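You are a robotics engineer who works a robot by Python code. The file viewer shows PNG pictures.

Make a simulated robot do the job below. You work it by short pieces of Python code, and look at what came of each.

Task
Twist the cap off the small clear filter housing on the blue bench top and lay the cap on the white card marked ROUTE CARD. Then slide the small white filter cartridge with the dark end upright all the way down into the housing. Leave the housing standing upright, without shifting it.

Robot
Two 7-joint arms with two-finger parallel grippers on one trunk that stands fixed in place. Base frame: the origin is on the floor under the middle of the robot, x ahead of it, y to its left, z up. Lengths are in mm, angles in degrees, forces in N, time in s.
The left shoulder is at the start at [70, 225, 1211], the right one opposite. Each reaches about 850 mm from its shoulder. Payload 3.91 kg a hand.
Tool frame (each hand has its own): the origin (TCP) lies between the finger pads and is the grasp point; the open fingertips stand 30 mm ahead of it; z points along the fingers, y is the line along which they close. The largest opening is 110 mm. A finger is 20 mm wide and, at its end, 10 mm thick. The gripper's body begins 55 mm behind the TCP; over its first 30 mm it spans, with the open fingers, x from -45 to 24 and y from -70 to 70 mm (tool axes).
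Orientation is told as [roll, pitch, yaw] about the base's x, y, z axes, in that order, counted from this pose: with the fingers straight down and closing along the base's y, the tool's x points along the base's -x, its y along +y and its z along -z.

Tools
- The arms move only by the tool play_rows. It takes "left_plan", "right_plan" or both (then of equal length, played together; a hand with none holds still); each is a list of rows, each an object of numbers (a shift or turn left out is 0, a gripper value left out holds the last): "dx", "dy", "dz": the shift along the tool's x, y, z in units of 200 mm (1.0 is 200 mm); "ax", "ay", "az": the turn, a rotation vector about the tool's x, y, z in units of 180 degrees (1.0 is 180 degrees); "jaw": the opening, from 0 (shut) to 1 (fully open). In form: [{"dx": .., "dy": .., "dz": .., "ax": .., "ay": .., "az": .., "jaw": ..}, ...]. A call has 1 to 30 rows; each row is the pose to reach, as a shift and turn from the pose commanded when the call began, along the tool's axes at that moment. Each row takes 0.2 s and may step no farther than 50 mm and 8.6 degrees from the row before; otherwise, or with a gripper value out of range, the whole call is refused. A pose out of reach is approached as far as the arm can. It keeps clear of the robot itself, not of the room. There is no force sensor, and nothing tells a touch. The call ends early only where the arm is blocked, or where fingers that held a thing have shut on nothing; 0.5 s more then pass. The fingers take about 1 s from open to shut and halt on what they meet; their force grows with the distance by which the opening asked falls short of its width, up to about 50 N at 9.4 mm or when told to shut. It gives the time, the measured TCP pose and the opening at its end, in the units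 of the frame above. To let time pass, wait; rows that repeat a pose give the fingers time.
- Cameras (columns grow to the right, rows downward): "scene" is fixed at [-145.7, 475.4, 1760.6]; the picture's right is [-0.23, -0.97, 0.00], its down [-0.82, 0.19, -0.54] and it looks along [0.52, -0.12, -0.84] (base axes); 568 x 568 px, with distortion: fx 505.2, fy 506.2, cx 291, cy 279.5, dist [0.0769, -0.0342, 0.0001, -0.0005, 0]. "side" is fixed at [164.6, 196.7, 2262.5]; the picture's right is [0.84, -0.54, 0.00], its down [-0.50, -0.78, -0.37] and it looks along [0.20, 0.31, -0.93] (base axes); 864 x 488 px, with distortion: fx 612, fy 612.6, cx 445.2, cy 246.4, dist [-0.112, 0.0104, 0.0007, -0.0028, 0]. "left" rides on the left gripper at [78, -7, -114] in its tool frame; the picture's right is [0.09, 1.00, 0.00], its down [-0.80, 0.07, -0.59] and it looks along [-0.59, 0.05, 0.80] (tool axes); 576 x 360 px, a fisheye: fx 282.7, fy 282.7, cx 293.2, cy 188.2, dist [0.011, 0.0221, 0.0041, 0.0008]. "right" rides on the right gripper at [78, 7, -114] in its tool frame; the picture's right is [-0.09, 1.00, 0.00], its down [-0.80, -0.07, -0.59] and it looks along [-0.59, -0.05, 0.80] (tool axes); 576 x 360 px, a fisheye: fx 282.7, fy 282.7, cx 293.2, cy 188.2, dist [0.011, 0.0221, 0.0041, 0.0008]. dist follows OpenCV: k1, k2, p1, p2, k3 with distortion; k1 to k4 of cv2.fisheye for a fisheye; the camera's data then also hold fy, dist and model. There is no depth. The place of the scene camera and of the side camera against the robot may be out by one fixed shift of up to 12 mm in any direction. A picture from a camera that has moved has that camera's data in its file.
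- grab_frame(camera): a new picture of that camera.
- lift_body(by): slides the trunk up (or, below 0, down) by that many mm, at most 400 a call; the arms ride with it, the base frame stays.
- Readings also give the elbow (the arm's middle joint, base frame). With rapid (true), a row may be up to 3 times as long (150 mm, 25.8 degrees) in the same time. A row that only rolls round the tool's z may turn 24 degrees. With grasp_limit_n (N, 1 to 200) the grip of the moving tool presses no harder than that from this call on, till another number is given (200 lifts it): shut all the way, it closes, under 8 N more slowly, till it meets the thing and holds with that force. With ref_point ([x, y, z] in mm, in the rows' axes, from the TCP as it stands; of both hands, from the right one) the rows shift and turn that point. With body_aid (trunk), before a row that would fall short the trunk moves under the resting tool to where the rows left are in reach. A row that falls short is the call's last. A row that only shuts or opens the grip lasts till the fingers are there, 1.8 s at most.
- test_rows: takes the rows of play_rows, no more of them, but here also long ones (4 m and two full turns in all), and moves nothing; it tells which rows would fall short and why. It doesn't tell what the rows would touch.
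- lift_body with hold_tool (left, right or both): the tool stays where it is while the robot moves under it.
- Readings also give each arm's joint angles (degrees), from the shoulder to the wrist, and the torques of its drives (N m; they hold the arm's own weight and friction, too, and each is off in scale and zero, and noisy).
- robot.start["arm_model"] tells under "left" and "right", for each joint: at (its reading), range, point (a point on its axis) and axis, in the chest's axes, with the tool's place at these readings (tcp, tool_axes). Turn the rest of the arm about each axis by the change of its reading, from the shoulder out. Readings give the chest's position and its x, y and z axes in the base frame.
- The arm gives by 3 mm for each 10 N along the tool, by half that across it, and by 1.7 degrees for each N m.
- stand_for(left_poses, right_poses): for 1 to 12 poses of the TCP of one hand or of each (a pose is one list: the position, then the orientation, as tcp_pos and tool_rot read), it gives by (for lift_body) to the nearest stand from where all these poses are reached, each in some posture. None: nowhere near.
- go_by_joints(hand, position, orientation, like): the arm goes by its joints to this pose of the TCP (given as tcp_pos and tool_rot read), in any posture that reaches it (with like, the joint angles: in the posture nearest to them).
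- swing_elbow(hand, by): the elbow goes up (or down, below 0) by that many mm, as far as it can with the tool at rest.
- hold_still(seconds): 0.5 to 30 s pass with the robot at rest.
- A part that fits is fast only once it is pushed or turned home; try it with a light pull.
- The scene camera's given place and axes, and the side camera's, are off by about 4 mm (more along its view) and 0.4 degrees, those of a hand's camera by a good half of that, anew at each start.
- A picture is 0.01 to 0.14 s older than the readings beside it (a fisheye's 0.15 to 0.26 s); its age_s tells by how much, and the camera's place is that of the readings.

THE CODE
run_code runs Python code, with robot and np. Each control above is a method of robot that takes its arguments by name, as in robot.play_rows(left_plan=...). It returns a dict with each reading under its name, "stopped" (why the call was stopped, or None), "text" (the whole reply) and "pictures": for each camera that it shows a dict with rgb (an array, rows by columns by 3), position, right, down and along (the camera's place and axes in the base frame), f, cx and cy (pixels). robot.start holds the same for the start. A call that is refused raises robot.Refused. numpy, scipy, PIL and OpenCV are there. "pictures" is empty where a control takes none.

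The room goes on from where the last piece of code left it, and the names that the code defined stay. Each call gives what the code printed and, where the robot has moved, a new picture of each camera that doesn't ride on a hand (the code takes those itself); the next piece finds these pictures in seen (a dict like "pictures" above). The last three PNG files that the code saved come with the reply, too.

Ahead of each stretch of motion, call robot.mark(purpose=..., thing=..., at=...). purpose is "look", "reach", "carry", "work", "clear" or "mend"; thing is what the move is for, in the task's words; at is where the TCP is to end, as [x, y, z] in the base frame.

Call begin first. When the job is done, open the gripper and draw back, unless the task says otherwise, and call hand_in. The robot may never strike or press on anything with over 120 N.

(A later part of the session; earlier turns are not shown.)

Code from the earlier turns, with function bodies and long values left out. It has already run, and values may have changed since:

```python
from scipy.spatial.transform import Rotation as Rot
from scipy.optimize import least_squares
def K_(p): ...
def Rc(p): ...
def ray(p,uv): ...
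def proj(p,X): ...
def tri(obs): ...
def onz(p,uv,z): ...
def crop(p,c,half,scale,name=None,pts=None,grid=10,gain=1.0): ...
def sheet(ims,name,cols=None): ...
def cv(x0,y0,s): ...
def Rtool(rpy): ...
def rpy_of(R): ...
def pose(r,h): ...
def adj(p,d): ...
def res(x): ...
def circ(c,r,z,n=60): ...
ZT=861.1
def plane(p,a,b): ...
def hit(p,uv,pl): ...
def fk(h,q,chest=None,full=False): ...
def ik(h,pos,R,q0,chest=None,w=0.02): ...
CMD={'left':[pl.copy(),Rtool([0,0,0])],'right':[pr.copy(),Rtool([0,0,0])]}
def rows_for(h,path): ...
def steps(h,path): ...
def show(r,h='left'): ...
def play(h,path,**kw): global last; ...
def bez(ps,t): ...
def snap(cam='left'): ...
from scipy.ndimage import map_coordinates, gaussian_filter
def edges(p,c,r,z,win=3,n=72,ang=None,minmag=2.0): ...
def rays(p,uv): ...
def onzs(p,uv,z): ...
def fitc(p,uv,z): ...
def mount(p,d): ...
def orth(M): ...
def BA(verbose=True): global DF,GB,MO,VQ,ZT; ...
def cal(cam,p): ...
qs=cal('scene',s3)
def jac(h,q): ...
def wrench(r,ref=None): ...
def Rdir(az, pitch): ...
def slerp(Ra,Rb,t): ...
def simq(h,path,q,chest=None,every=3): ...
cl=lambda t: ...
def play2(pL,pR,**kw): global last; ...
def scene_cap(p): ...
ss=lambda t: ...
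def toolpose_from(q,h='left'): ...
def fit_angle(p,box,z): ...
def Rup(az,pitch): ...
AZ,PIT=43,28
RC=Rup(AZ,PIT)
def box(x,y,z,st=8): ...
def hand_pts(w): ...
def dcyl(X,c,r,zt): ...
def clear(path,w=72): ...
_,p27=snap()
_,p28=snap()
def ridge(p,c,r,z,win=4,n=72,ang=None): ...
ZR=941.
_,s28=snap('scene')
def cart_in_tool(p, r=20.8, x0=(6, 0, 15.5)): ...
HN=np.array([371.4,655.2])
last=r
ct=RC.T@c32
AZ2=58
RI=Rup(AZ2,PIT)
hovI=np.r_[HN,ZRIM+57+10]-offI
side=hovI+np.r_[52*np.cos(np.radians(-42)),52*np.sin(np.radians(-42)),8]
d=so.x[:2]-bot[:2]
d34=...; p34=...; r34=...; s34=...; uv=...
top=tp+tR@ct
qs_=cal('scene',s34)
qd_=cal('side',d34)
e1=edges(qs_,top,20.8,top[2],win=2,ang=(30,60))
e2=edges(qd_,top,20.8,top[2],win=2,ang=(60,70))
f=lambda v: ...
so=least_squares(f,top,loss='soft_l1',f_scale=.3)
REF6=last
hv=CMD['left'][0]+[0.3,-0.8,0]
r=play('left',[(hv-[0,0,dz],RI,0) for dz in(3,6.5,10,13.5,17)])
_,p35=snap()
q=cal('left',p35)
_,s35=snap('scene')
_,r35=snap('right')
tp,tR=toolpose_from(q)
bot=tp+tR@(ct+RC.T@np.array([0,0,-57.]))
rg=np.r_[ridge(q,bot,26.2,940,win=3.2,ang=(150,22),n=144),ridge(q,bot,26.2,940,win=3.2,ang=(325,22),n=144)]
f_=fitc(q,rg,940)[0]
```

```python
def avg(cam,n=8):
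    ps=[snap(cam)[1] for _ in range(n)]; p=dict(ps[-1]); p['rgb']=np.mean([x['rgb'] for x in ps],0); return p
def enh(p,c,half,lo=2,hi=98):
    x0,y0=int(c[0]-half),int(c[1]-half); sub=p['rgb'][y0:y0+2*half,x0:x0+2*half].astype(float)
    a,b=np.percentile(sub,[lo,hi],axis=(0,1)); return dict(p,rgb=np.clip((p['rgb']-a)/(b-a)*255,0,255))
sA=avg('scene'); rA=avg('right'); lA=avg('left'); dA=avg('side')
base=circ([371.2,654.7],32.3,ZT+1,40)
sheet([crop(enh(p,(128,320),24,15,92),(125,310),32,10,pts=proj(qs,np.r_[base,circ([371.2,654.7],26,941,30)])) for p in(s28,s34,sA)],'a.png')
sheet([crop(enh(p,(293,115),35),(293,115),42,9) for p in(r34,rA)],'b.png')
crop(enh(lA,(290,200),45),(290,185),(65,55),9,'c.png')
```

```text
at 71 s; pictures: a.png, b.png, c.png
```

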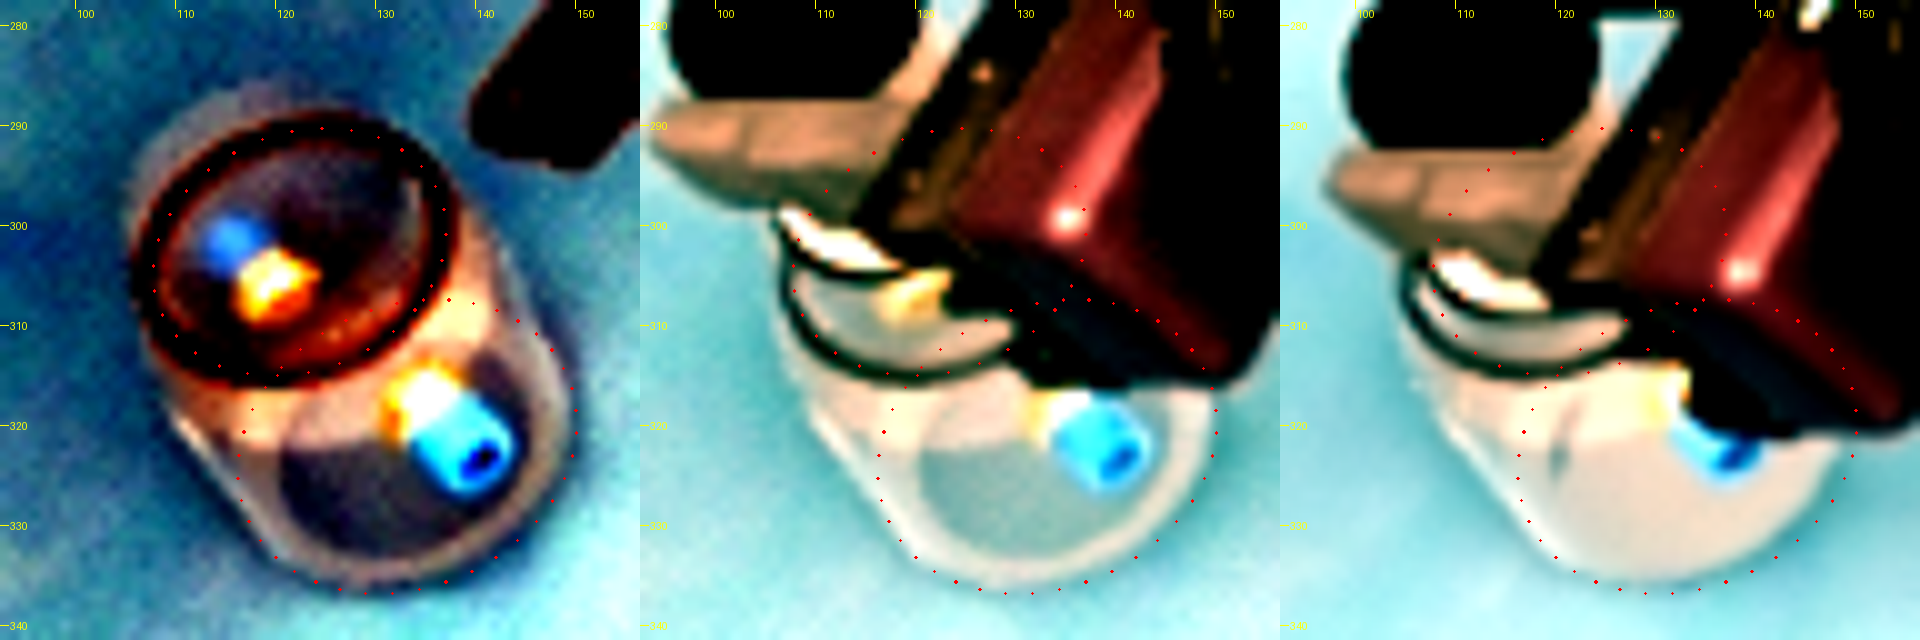

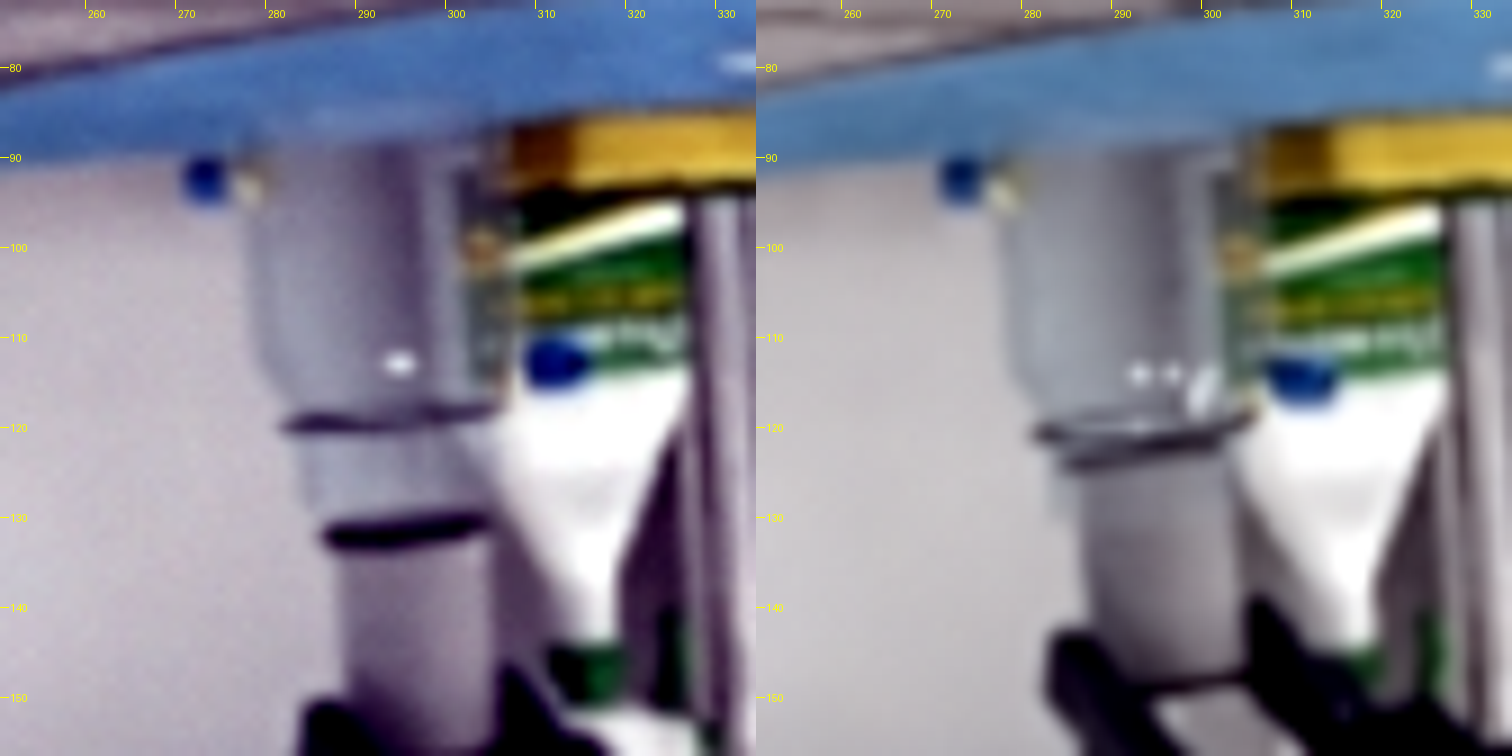

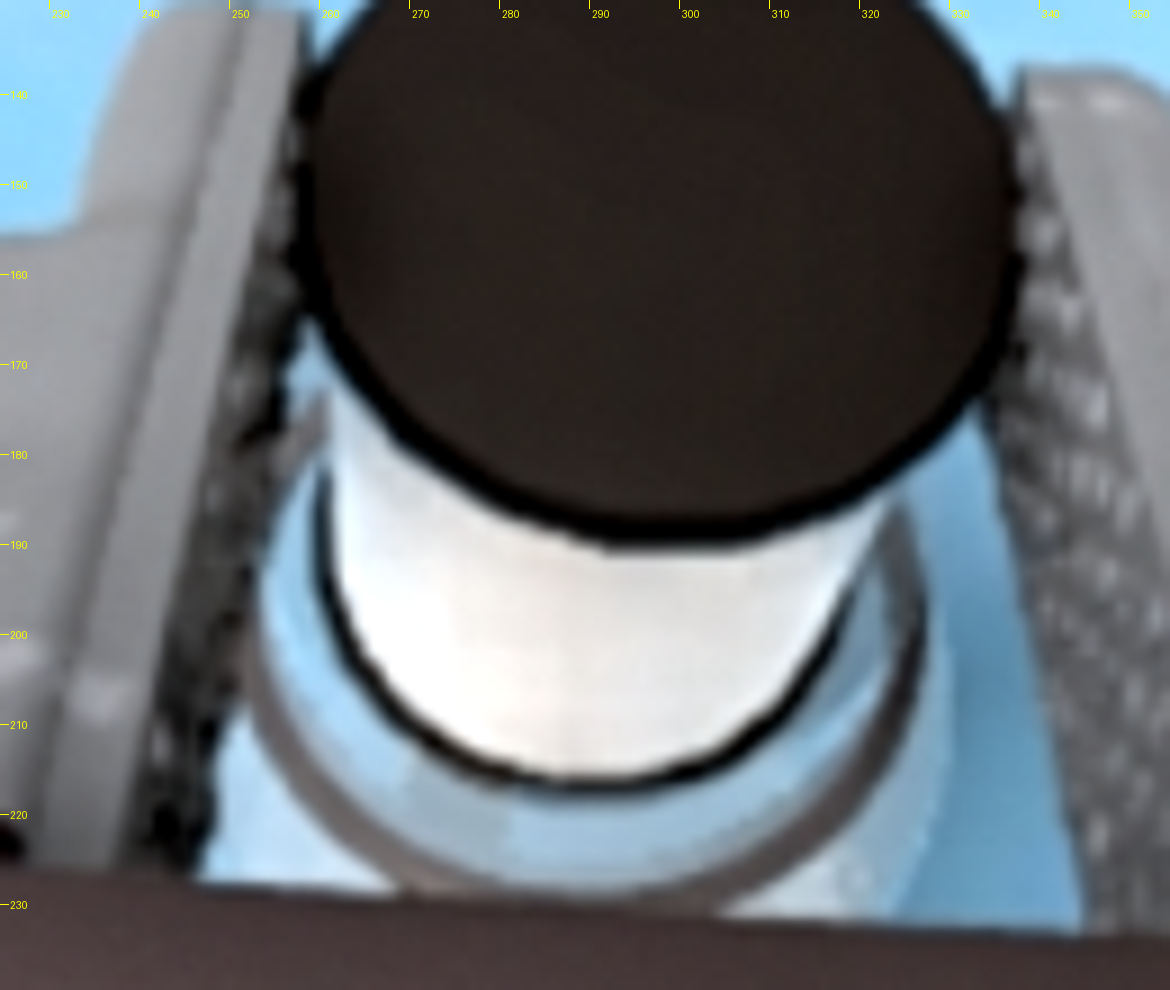

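```python
qA=cal('left',lA); tp,tR=toolpose_from(qA)
fw=np.array([np.cos(np.radians(58)),np.sin(np.radians(58)),0]); lf=np.array([-fw[1],fw[0],0]); ez=np.array([0,0,1.])
def circ3(c,R,r,n=144): return circ([0,0],r,0,n)@R.T+c
def scan(p,X,mode,win,angs,chan=None):
    im=gaussian_filter(p['rgb'].astype(float),(0.5,0.5,0)); n=len(X)
    a=proj(p,X); tg=np.roll(a,-1,0)-np.roll(a,1,0); nr=np.c_[tg[:,1],-tg[:,0]]; nr/=np.linalg.norm(nr,axis=1)[:,None]
    nr*=np.sign(((a-a.mean(0))*nr).sum(1))[:,None]; ts=np.arange(-win,win+.01,0.1); out=[]
    for k in range(n):
        if not any(abs((360*k/n-c+180)%360-180)<=h for c,h in angs): continue
        xy=a[k]+ts[:,None]*nr[k]; S=lambda f:map_coordinates(f,[xy[:,1],xy[:,0]],order=3,prefilter=False)
        g_=np.gradient(S(im[...,2])) if mode=='out' else -S(im[...,2]); i=g_.argmax()
        if 0<i<len(ts)-1: out.append(xy[i])
    return np.array(out)
def rres(p,uv,c,R,r):
    d=rays(p,uv);o=np.array(p['position']);n=R[:,2]; X=o+d*(((c-o)@n)/(d@n))[:,None]; return np.linalg.norm(X-c,axis=1)-r
def rot2(a,b): return Rot.from_rotvec(np.radians(a)*lf-np.radians(b)*fw).as_matrix()   # top leans forward by a, left by b
def cart_fit(p,a0,R=None):
    tp,tR=toolpose_from(p); piv=tp+tR@ct-1.5*ez; v=np.array([a0,0,20.6])
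    for w in(3,1.5):
        R_=rot2(*v[:2]); uv=scan(p,circ3(piv-55.5*R_[:,2],R_,v[2]),'out',w,[(238,85)])
        v=least_squares(lambda v:np.r_[rres(p,uv,piv-55.5*rot2(*v[:2])[:,2],rot2(*v[:2]),v[2]),5*(v[2]-20.7)],v,loss='soft_l1',f_scale=.2).x
    return v,piv-55.5*rot2(*v[:2])[:,2],uv
q34=cal('left',p34)
for nm,p,a0,t0 in(('before',q34,0,0),('now',qA,-6,4.5)):
    v,b_,uv=cart_fit(p,a0); Rh_=rot2(t0,0); c=np.r_[HN,940+30*np.sin(np.radians(t0))]+fw*77*np.sin(np.radians(t0))
    for w in(3,2):
        uv2=scan(p,circ3(c,Rh_,26.2),'dark',w,[(150,22),(325,22)] if t0==0 else [(180,22),(305,35),(112,5)])
        so=least_squares(lambda x:rres(p,uv2,np.r_[x[:2],c[2]],Rh_,x[2]),np.r_[c[:2],26.2],loss='soft_l1',f_scale=.2); c=np.r_[so.x[:2],c[2]]
    ax=c+Rh_[:,2]*(b_[2]-c[2]); print(nm,'cart tilt,r',v.round(2),'bottom',b_.round(1),'ring',so.x.round(2),'bottom-axis fw,left',((b_-ax)@fw).round(2),((b_-ax)@lf).round(2))
mod3=np.r_[uv,uv2,proj(qA,circ3(c+19*Rh_[:,2],Rh_,25.3,50)),proj(qA,circ3(c+19*Rh_[:,2],Rh_,22,50))]
crop(lA,(290,195),(55,45),11,'a.png',pts=mod3,gain=1.3)
crop(enh(lA,(290,212),16,1,99),(290,195),(55,45),11,'b.png')
sheet([crop(enh(p,(263,80),22,3,97),(263,80),45,10) for p in(p27,p28)],'c.png')
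```

```text
before cart tilt,r [-0.2   0.05 20.71] bottom [371.5 655.  967.1] ring [372.03 654.23  26.39] bottom-axis fw,left 0.35 0.86
now cart tilt,r [-6.08 -0.77 21.  ] bottom [372.8 659.4 950.6] ring [372.41 658.5   26.66] bottom-axis fw,left 0.38 0.13
at 71 s; pictures: a.png, b.png, c.png
```

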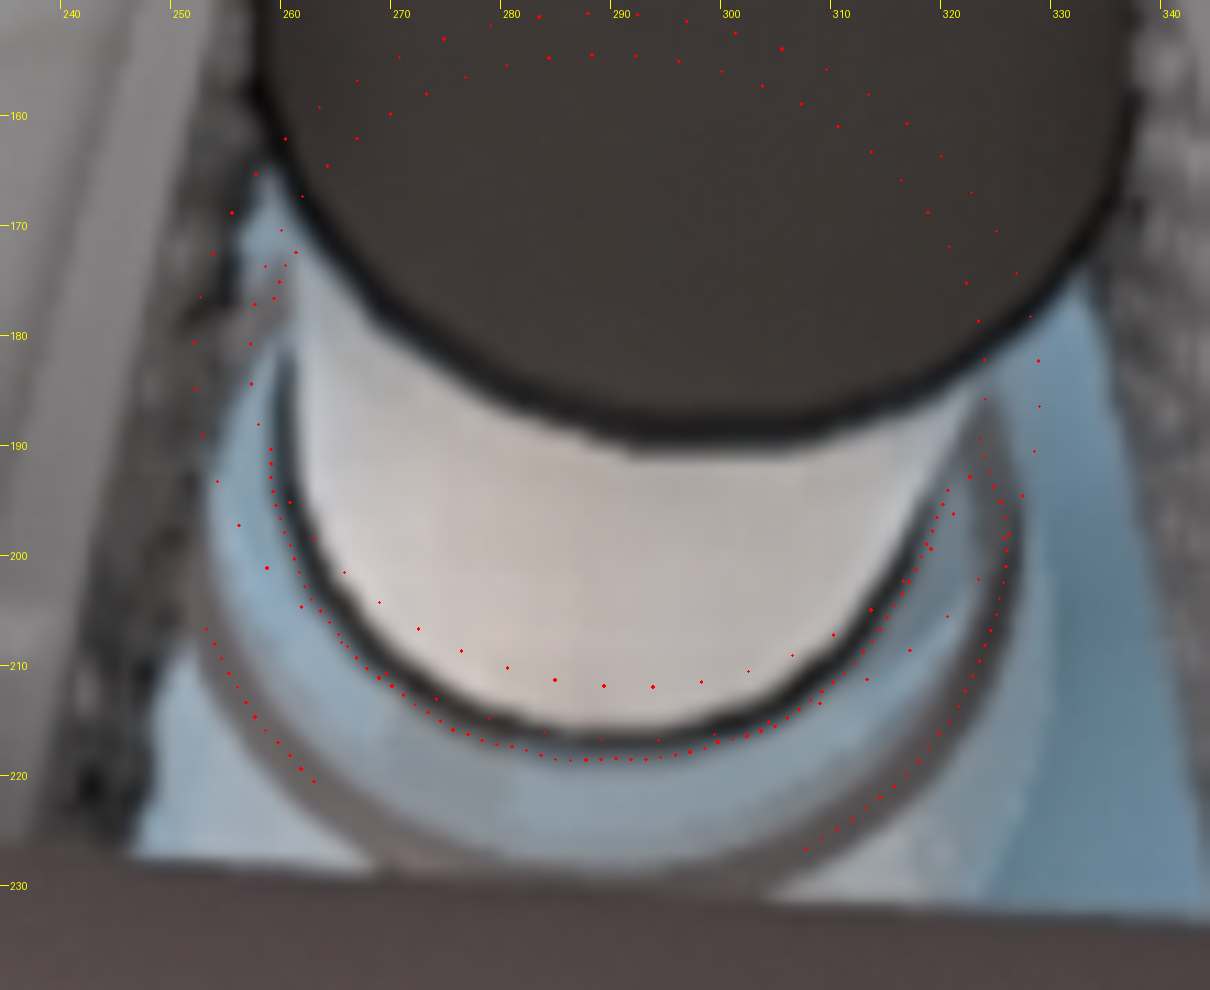

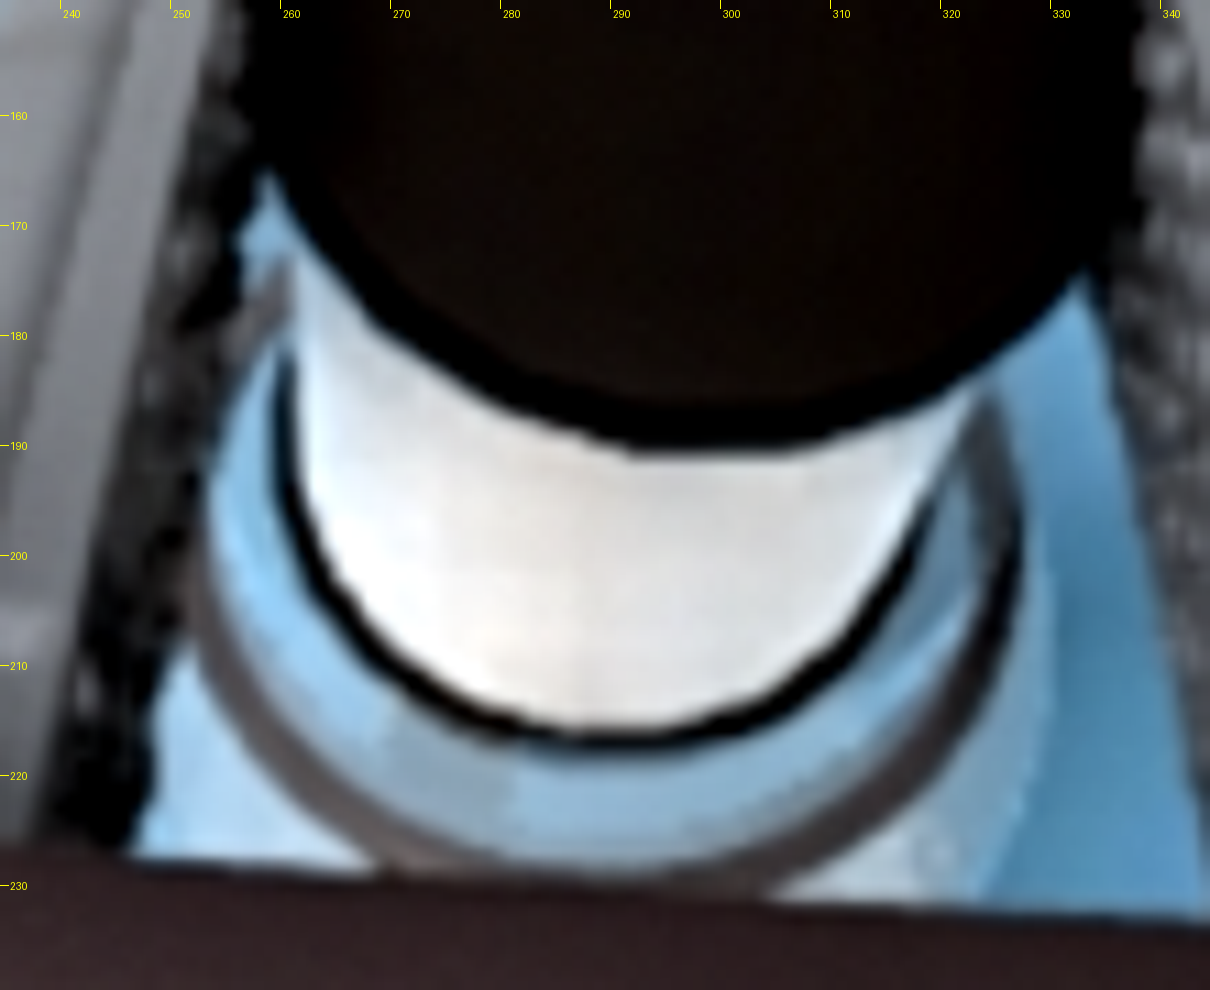

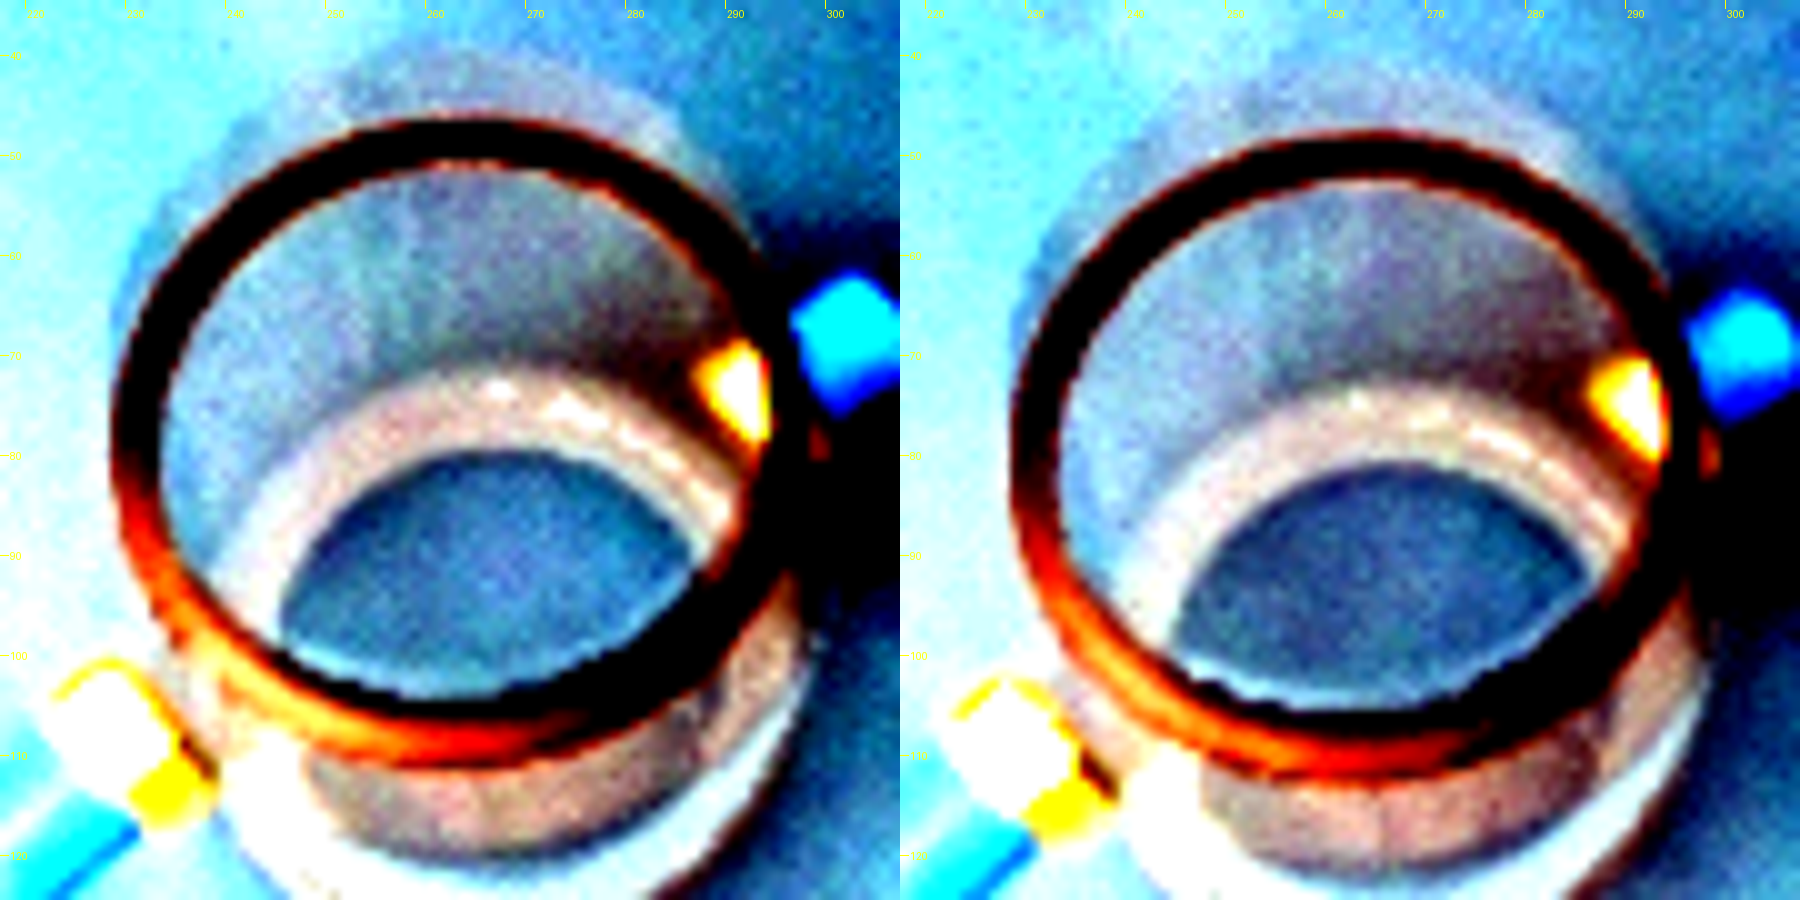

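```python
PV=CMD['left'][0]+RI@ct-1.5*ez; pvt=RI.T@(PV-CMD['left'][0])
def at_piv(P_,pitch,j=0): R=Rup(AZ2,pitch); return (P_-R@pvt,R,j)
seg=[at_piv(PV+[0,0,dz],PIT+dp) for dz,dp in((.8,1.2),(1.5,2.8),(2,4.5),(2,6))]
print(robot.test_rows(left_plan=rows_for('left',seg))['text'])
robot.mark(purpose='mend',thing='white filter cartridge (straighten it in the neck)',at=[float(v) for v in seg[-1][0]])
r=play('left',seg); PV=PV+[0,0,2]; print(wrench(r,REF6))
def look(a0=0,angs=[(180,22),(305,35)]):
    global sA,rA,lA,qA
    sA=avg('scene',6); rA=avg('right',6); lA=avg('left',4); qA=cal('left',lA)
    v,b_,uv=cart_fit(qA,a0); c=np.r_[b_[:2],941.]
    for w in(4,2):
        uv2=scan(qA,circ3(c,np.eye(3),26.3),'dark',w,angs)
        so=least_squares(lambda x:np.r_[rres(qA,uv2,x,np.eye(3),26.3),.1*(x[2]-941)],c,loss='soft_l1',f_scale=.2); c=so.x
    print('cart tilt,r',v.round(2),'bottom',b_.round(1),'ring',c.round(2),'bottom-axis fw,left',((b_-c)@fw).round(2),((b_-c)@lf).round(2))
    crop(lA,(290,185),(60,50),8,'a.png',pts=np.r_[uv,uv2],gain=1.3)
    sheet([crop(enh(sA,(128,320),24,15,92),(125,310),32,10,pts=proj(qs,np.r_[base,circ([371.2,654.7],26.3,940.5,30)])),crop(enh(rA,(293,115),35),(293,118),40,8)],'b.png')
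    return v,b_,c
v,b_,c=look()
```

```text
every row is in reach
t 72.1 stopped None | pos [362.0, 641.0, 1011.8] rot [0.3, 56.3, -121.8] w 40.1 
 q [40.6, 132.7, -35.0, 118.0, -60.3, -17.1, -25.6] 
 tau [2.72, 11.09, 7.6, -5.06, 0.63, -1.0, -0.01] elbow [-44.6, 454.2, 1179.9] chest [2.4, 2.2, 1021.1] 
 cmd [ 362.7  640.6 1012.6] [   0.   56. -122.]
[-2.29 -4.08  0.24  0.3  -0.13  0.18]
cart tilt,r [ 0.48 -0.77 20.76] bottom [370.5 654.8 952.7] ring [370.97 655.11 940.76] bottom-axis fw,left -0.54 0.22
at 72 s; pictures: scene, side, a.png, b.png
```

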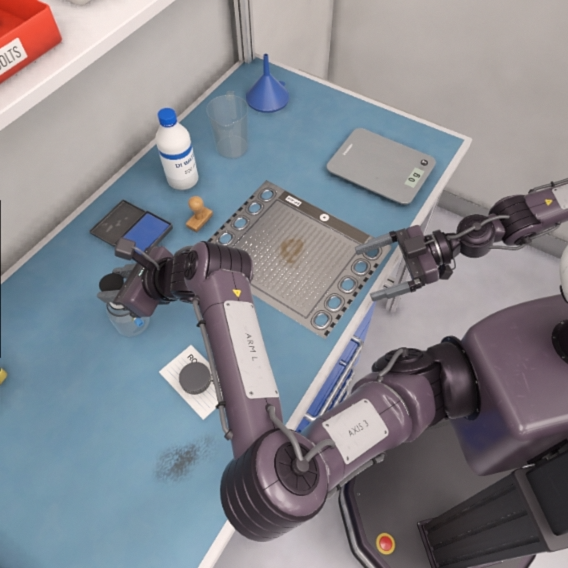

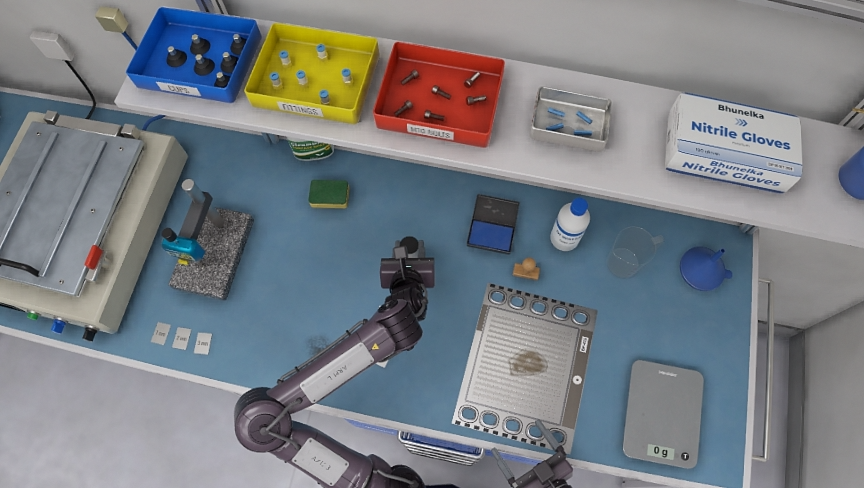

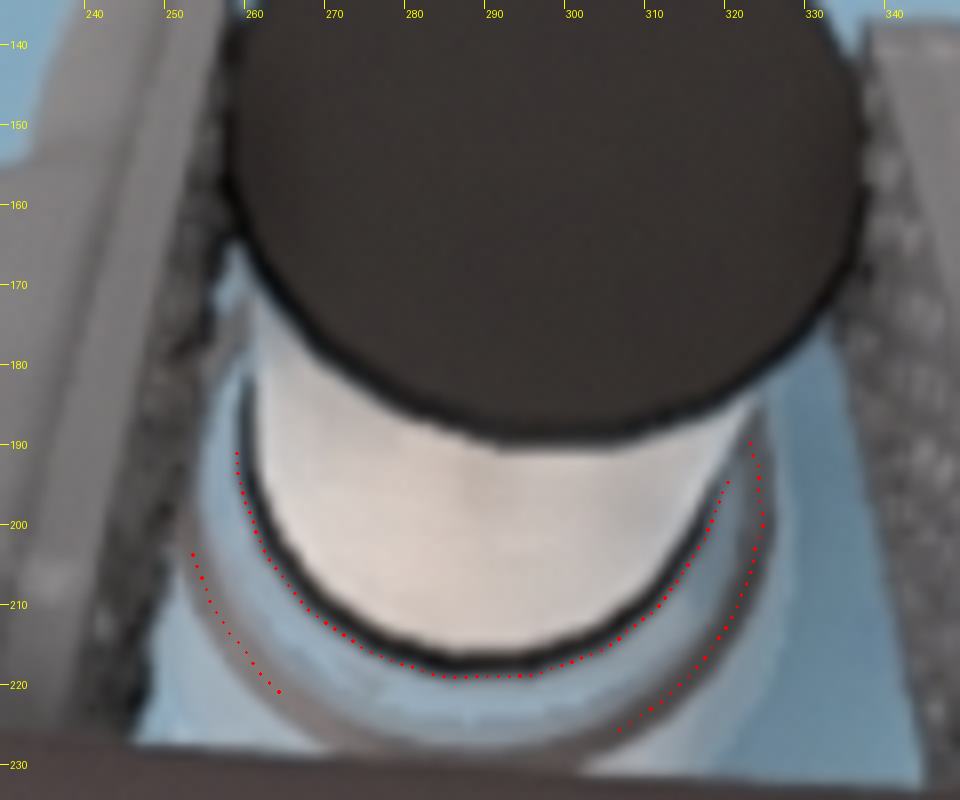

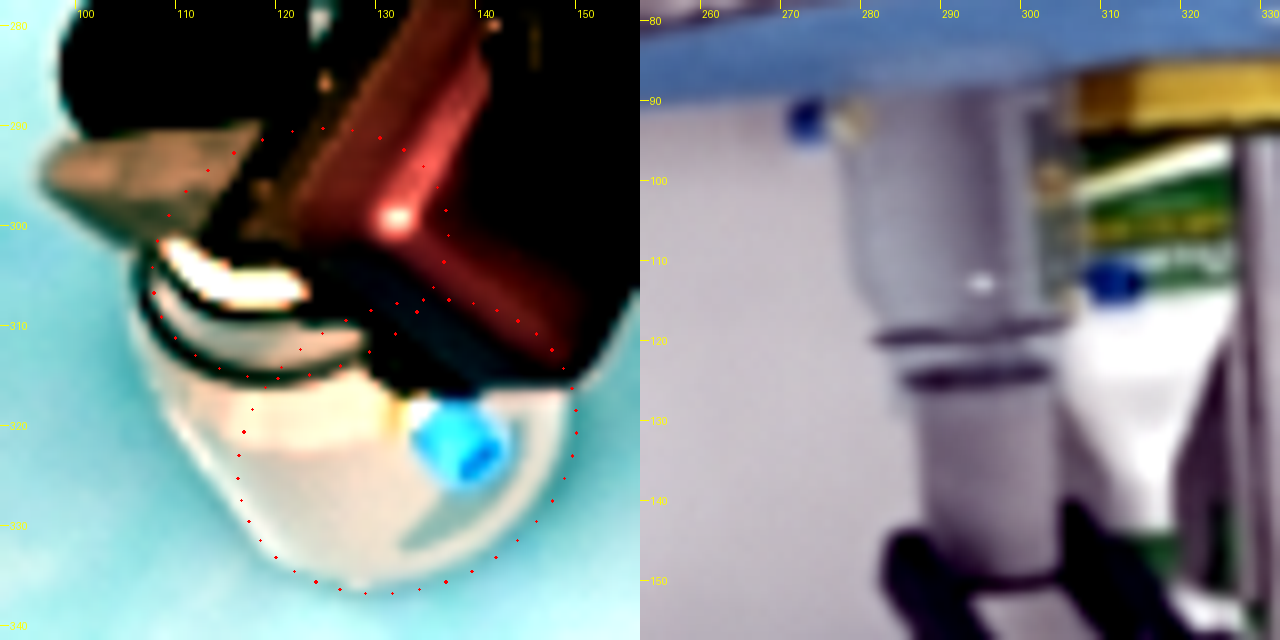

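```python
robot.mark(purpose='carry',thing='white filter cartridge (slide it down into the housing)',at=[float(x) for x in at_piv(PV-[0,0,25],34)[0]])
r=play('left',[at_piv(PV-[0,0,dz],34) for dz in(1.5,3.2,5,7)]); PV=PV-[0,0,7]; print(wrench(r,REF6))
v,b_,c=look()
```

```text
t 73.3 stopped None | pos [361.7, 642.2, 1005.0] rot [0.2, 56.4, -121.9] w 40.1 
 q [40.8, 132.5, -36.3, 118.7, -59.5, -18.2, -25.4] 
 tau [3.05, 10.67, 7.33, -5.31, 0.71, -0.96, -0.09] elbow [-43.7, 454.6, 1179.1] chest [2.4, 2.3, 1021.1] 
 cmd [ 362.7  640.6 1005.6] [   0.   56. -122.]
[-2.38 -2.48 -0.17  0.2  -0.22 -0.16]
cart tilt,r [ 0.38 -0.84 20.73] bottom [370.  654.7 945.5] ring [370.47 655.1  940.75] bottom-axis fw,left -0.55 0.17
at 73 s; pictures: scene, side, a.png, b.png
```

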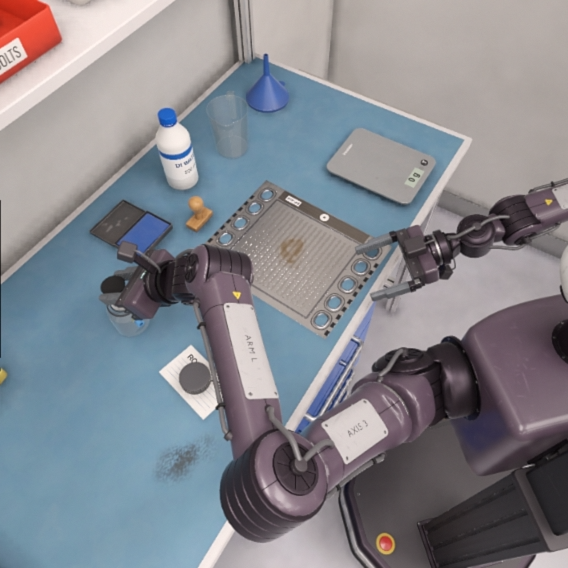

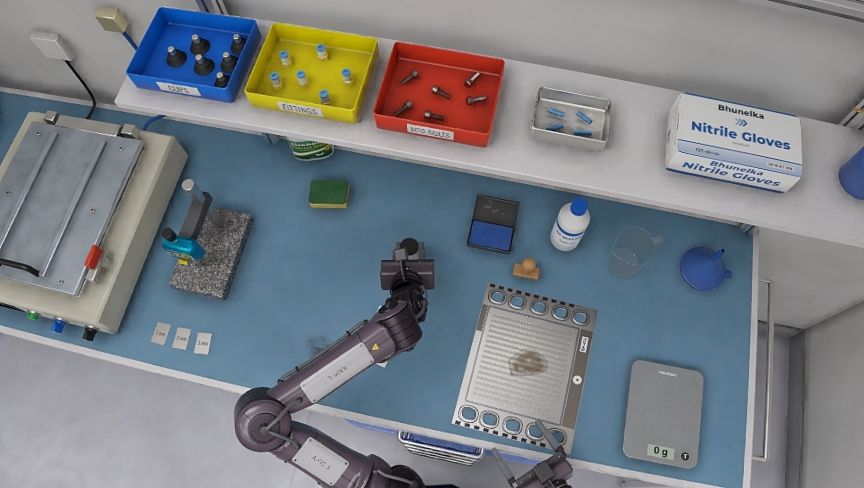

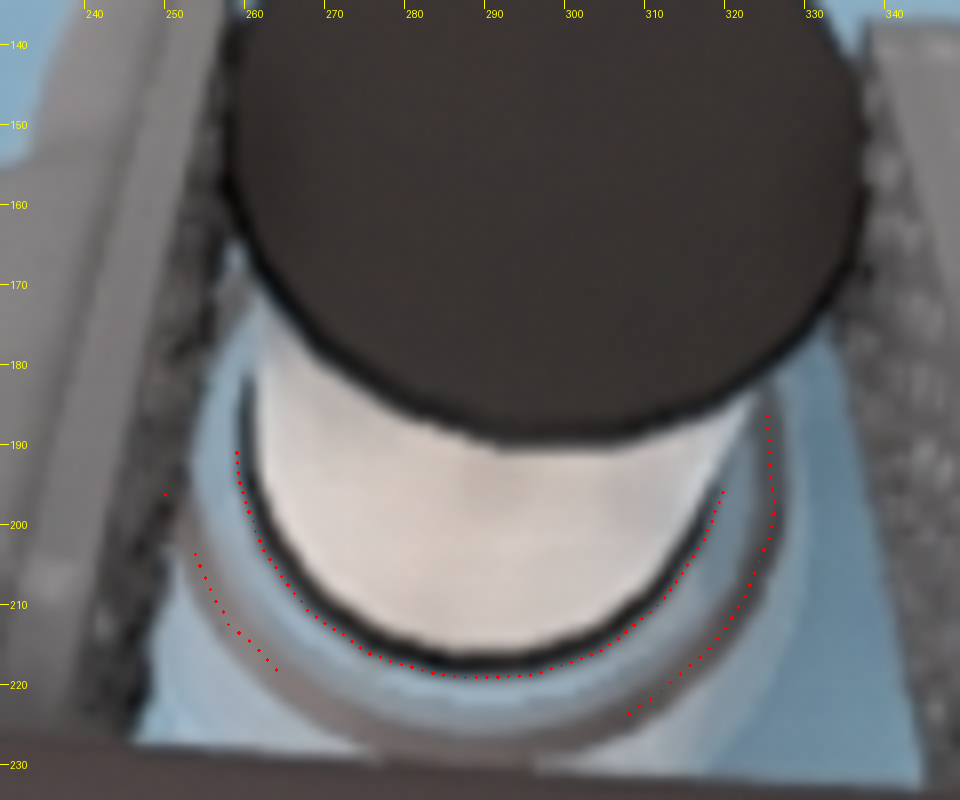

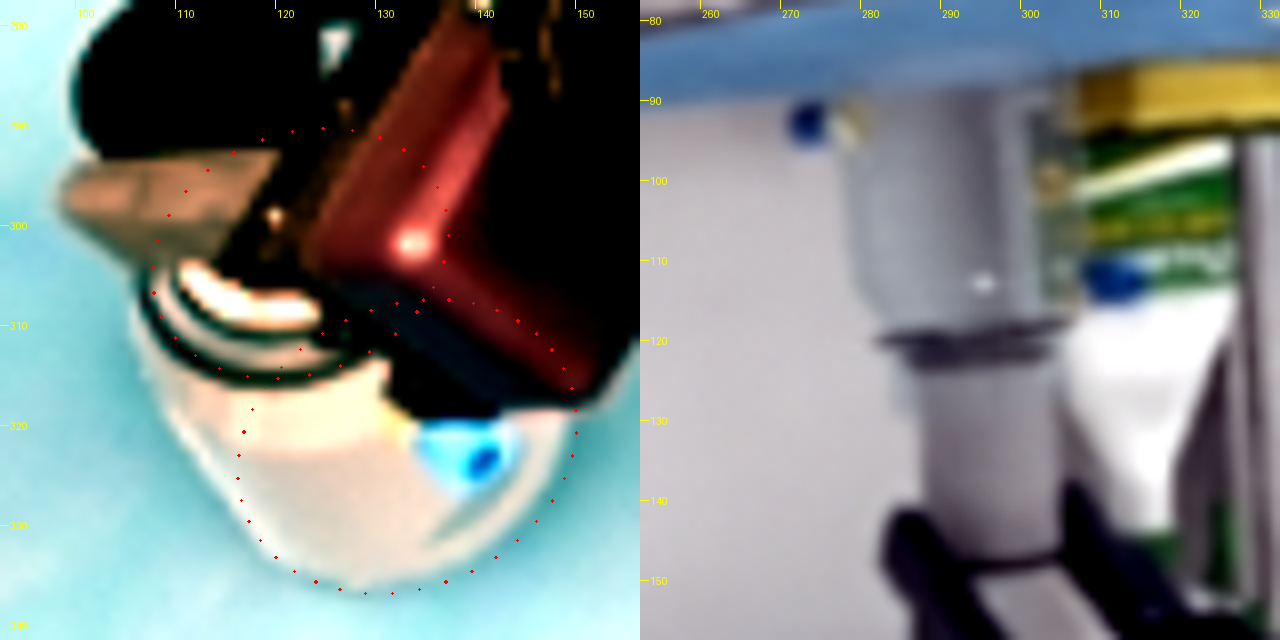

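```python
r=play('left',[at_piv(PV-[0,0,dz],34) for dz in(2,4.5,7.5,10.5,13.5,16,17.5)]); PV=PV-[0,0,17.5]; print(wrench(r,REF6))
try: v,b_,c=look(angs=[(185,14),(305,25)])
except Exception as ex: print(ex)
```

```text
t 75.1 stopped None | pos [363.2, 641.3, 987.2] rot [0.2, 56.3, -122.0] w 40.1 
 q [40.8, 131.8, -38.9, 119.6, -57.6, -20.3, -25.2] 
 tau [3.12, 11.43, 7.57, -5.21, 0.81, -1.05, -0.09] elbow [-39.8, 458.3, 1175.7] chest [2.4, 2.2, 1021.1] 
 cmd [362.7 640.6 988.1] [   0.   56. -122.]
[-4.01 -2.92  0.6   0.24 -0.47 -0.44]
cart tilt,r [ 0.36 -0.78 20.73] bottom [369.8 654.9 928.7] ring [370.39 655.92 942.04] bottom-axis fw,left -1.15 -0.06
at 75 s; pictures: scene, side, a.png, b.png
```

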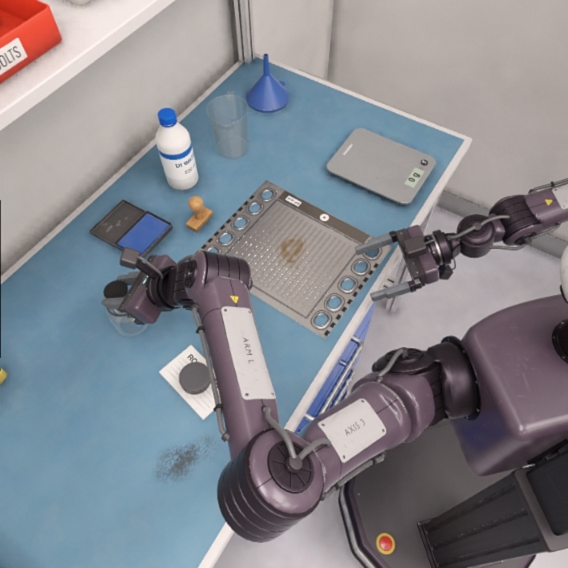

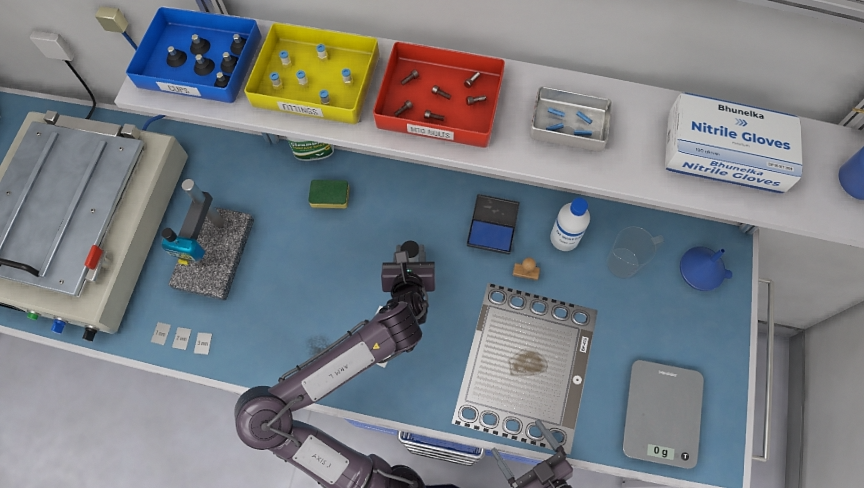

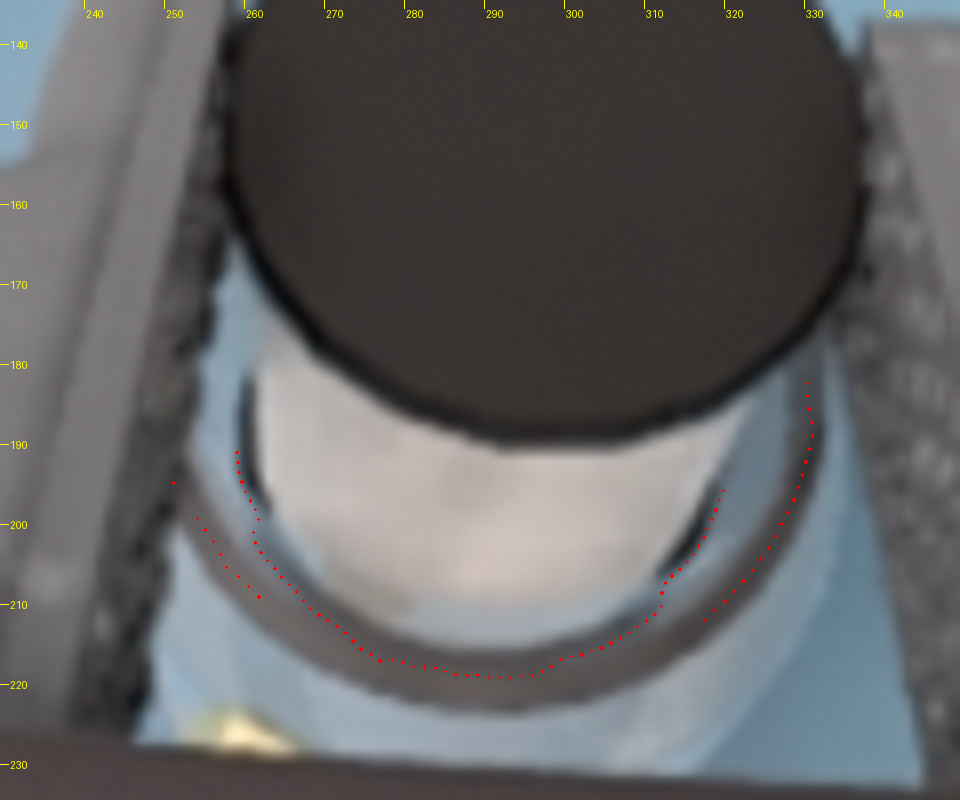

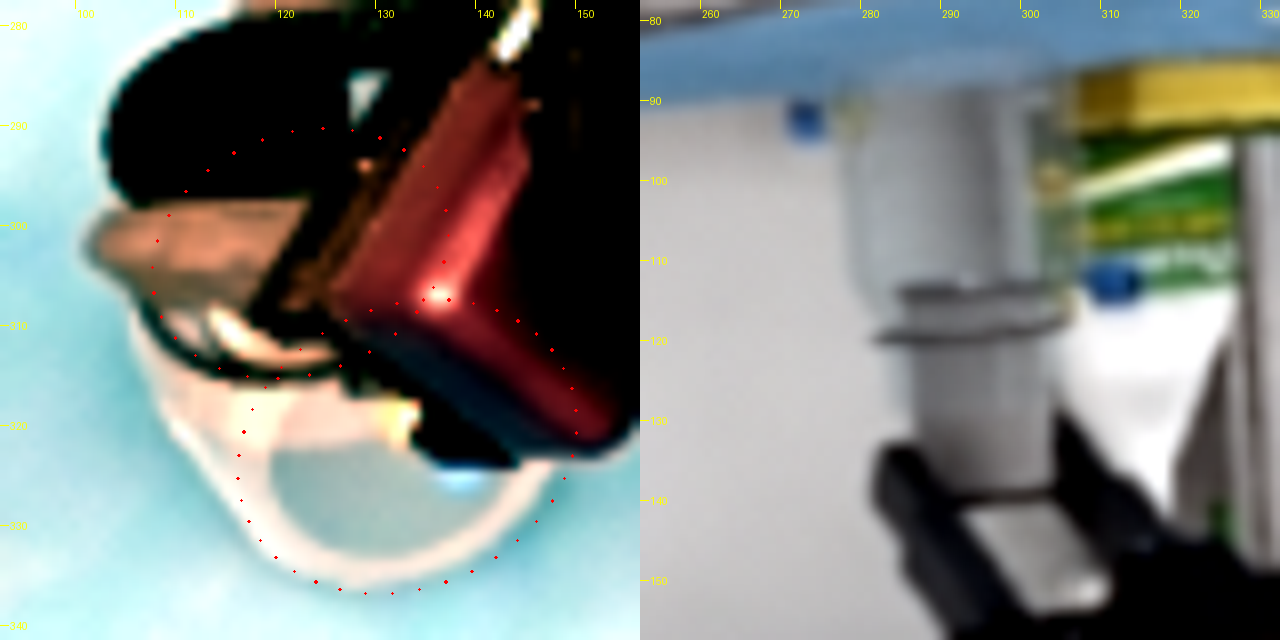

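```python
PV=PV+[0.9,-0.1,-0.7]
r=play('left',[at_piv(PV,34)])
robot.mark(purpose='clear',thing='white filter cartridge (let it slide home)',at=[float(x) for x in at_piv(PV,34)[0]])
r=play('left',[at_piv(PV,34,62)])
_,pa=snap(); _,ra=snap('right'); _,sa=snap('scene')
crop(pa,(290,175),(90,65),6,'a.png',gain=1.3)
sheet([crop(sa,(125,310),32,10,gain=1.3,pts=proj(qs,np.r_[base,circ([371.2,654.7],26.3,940.5,30)])),crop(ra,(293,112),40,8,gain=1.3)],'b.png')
```

```text
t 75.7 stopped None | pos [363.9, 640.2, 987.1] rot [0.2, 56.3, -122.0] w 40.1 
 q [40.7, 131.7, -38.8, 119.7, -57.7, -20.5, -25.1] 
 tau [3.04, 11.43, 7.36, -5.17, 0.62, -1.05, 0.02] elbow [-43.5, 456.6, 1177.3] chest [2.4, 2.2, 1021.1] 
 cmd [363.6 640.5 987.4] [   0.   56. -122.]
t 76.4 stopped None | pos [363.7, 640.5, 987.0] rot [0.2, 56.3, -122.0] w 62.3 
 q [40.7, 131.7, -38.9, 119.6, -57.7, -20.4, -25.1] 
 tau [2.68, 10.48, 7.49, -5.26, 0.71, -0.9, -0.04] elbow [-43.5, 456.6, 1177.3] chest [2.3, 2.2, 1021.1] 
 cmd [363.6 640.5 987.4] [   0.   56. -122.]
at 76 s; pictures: scene, side, a.png, b.png
```

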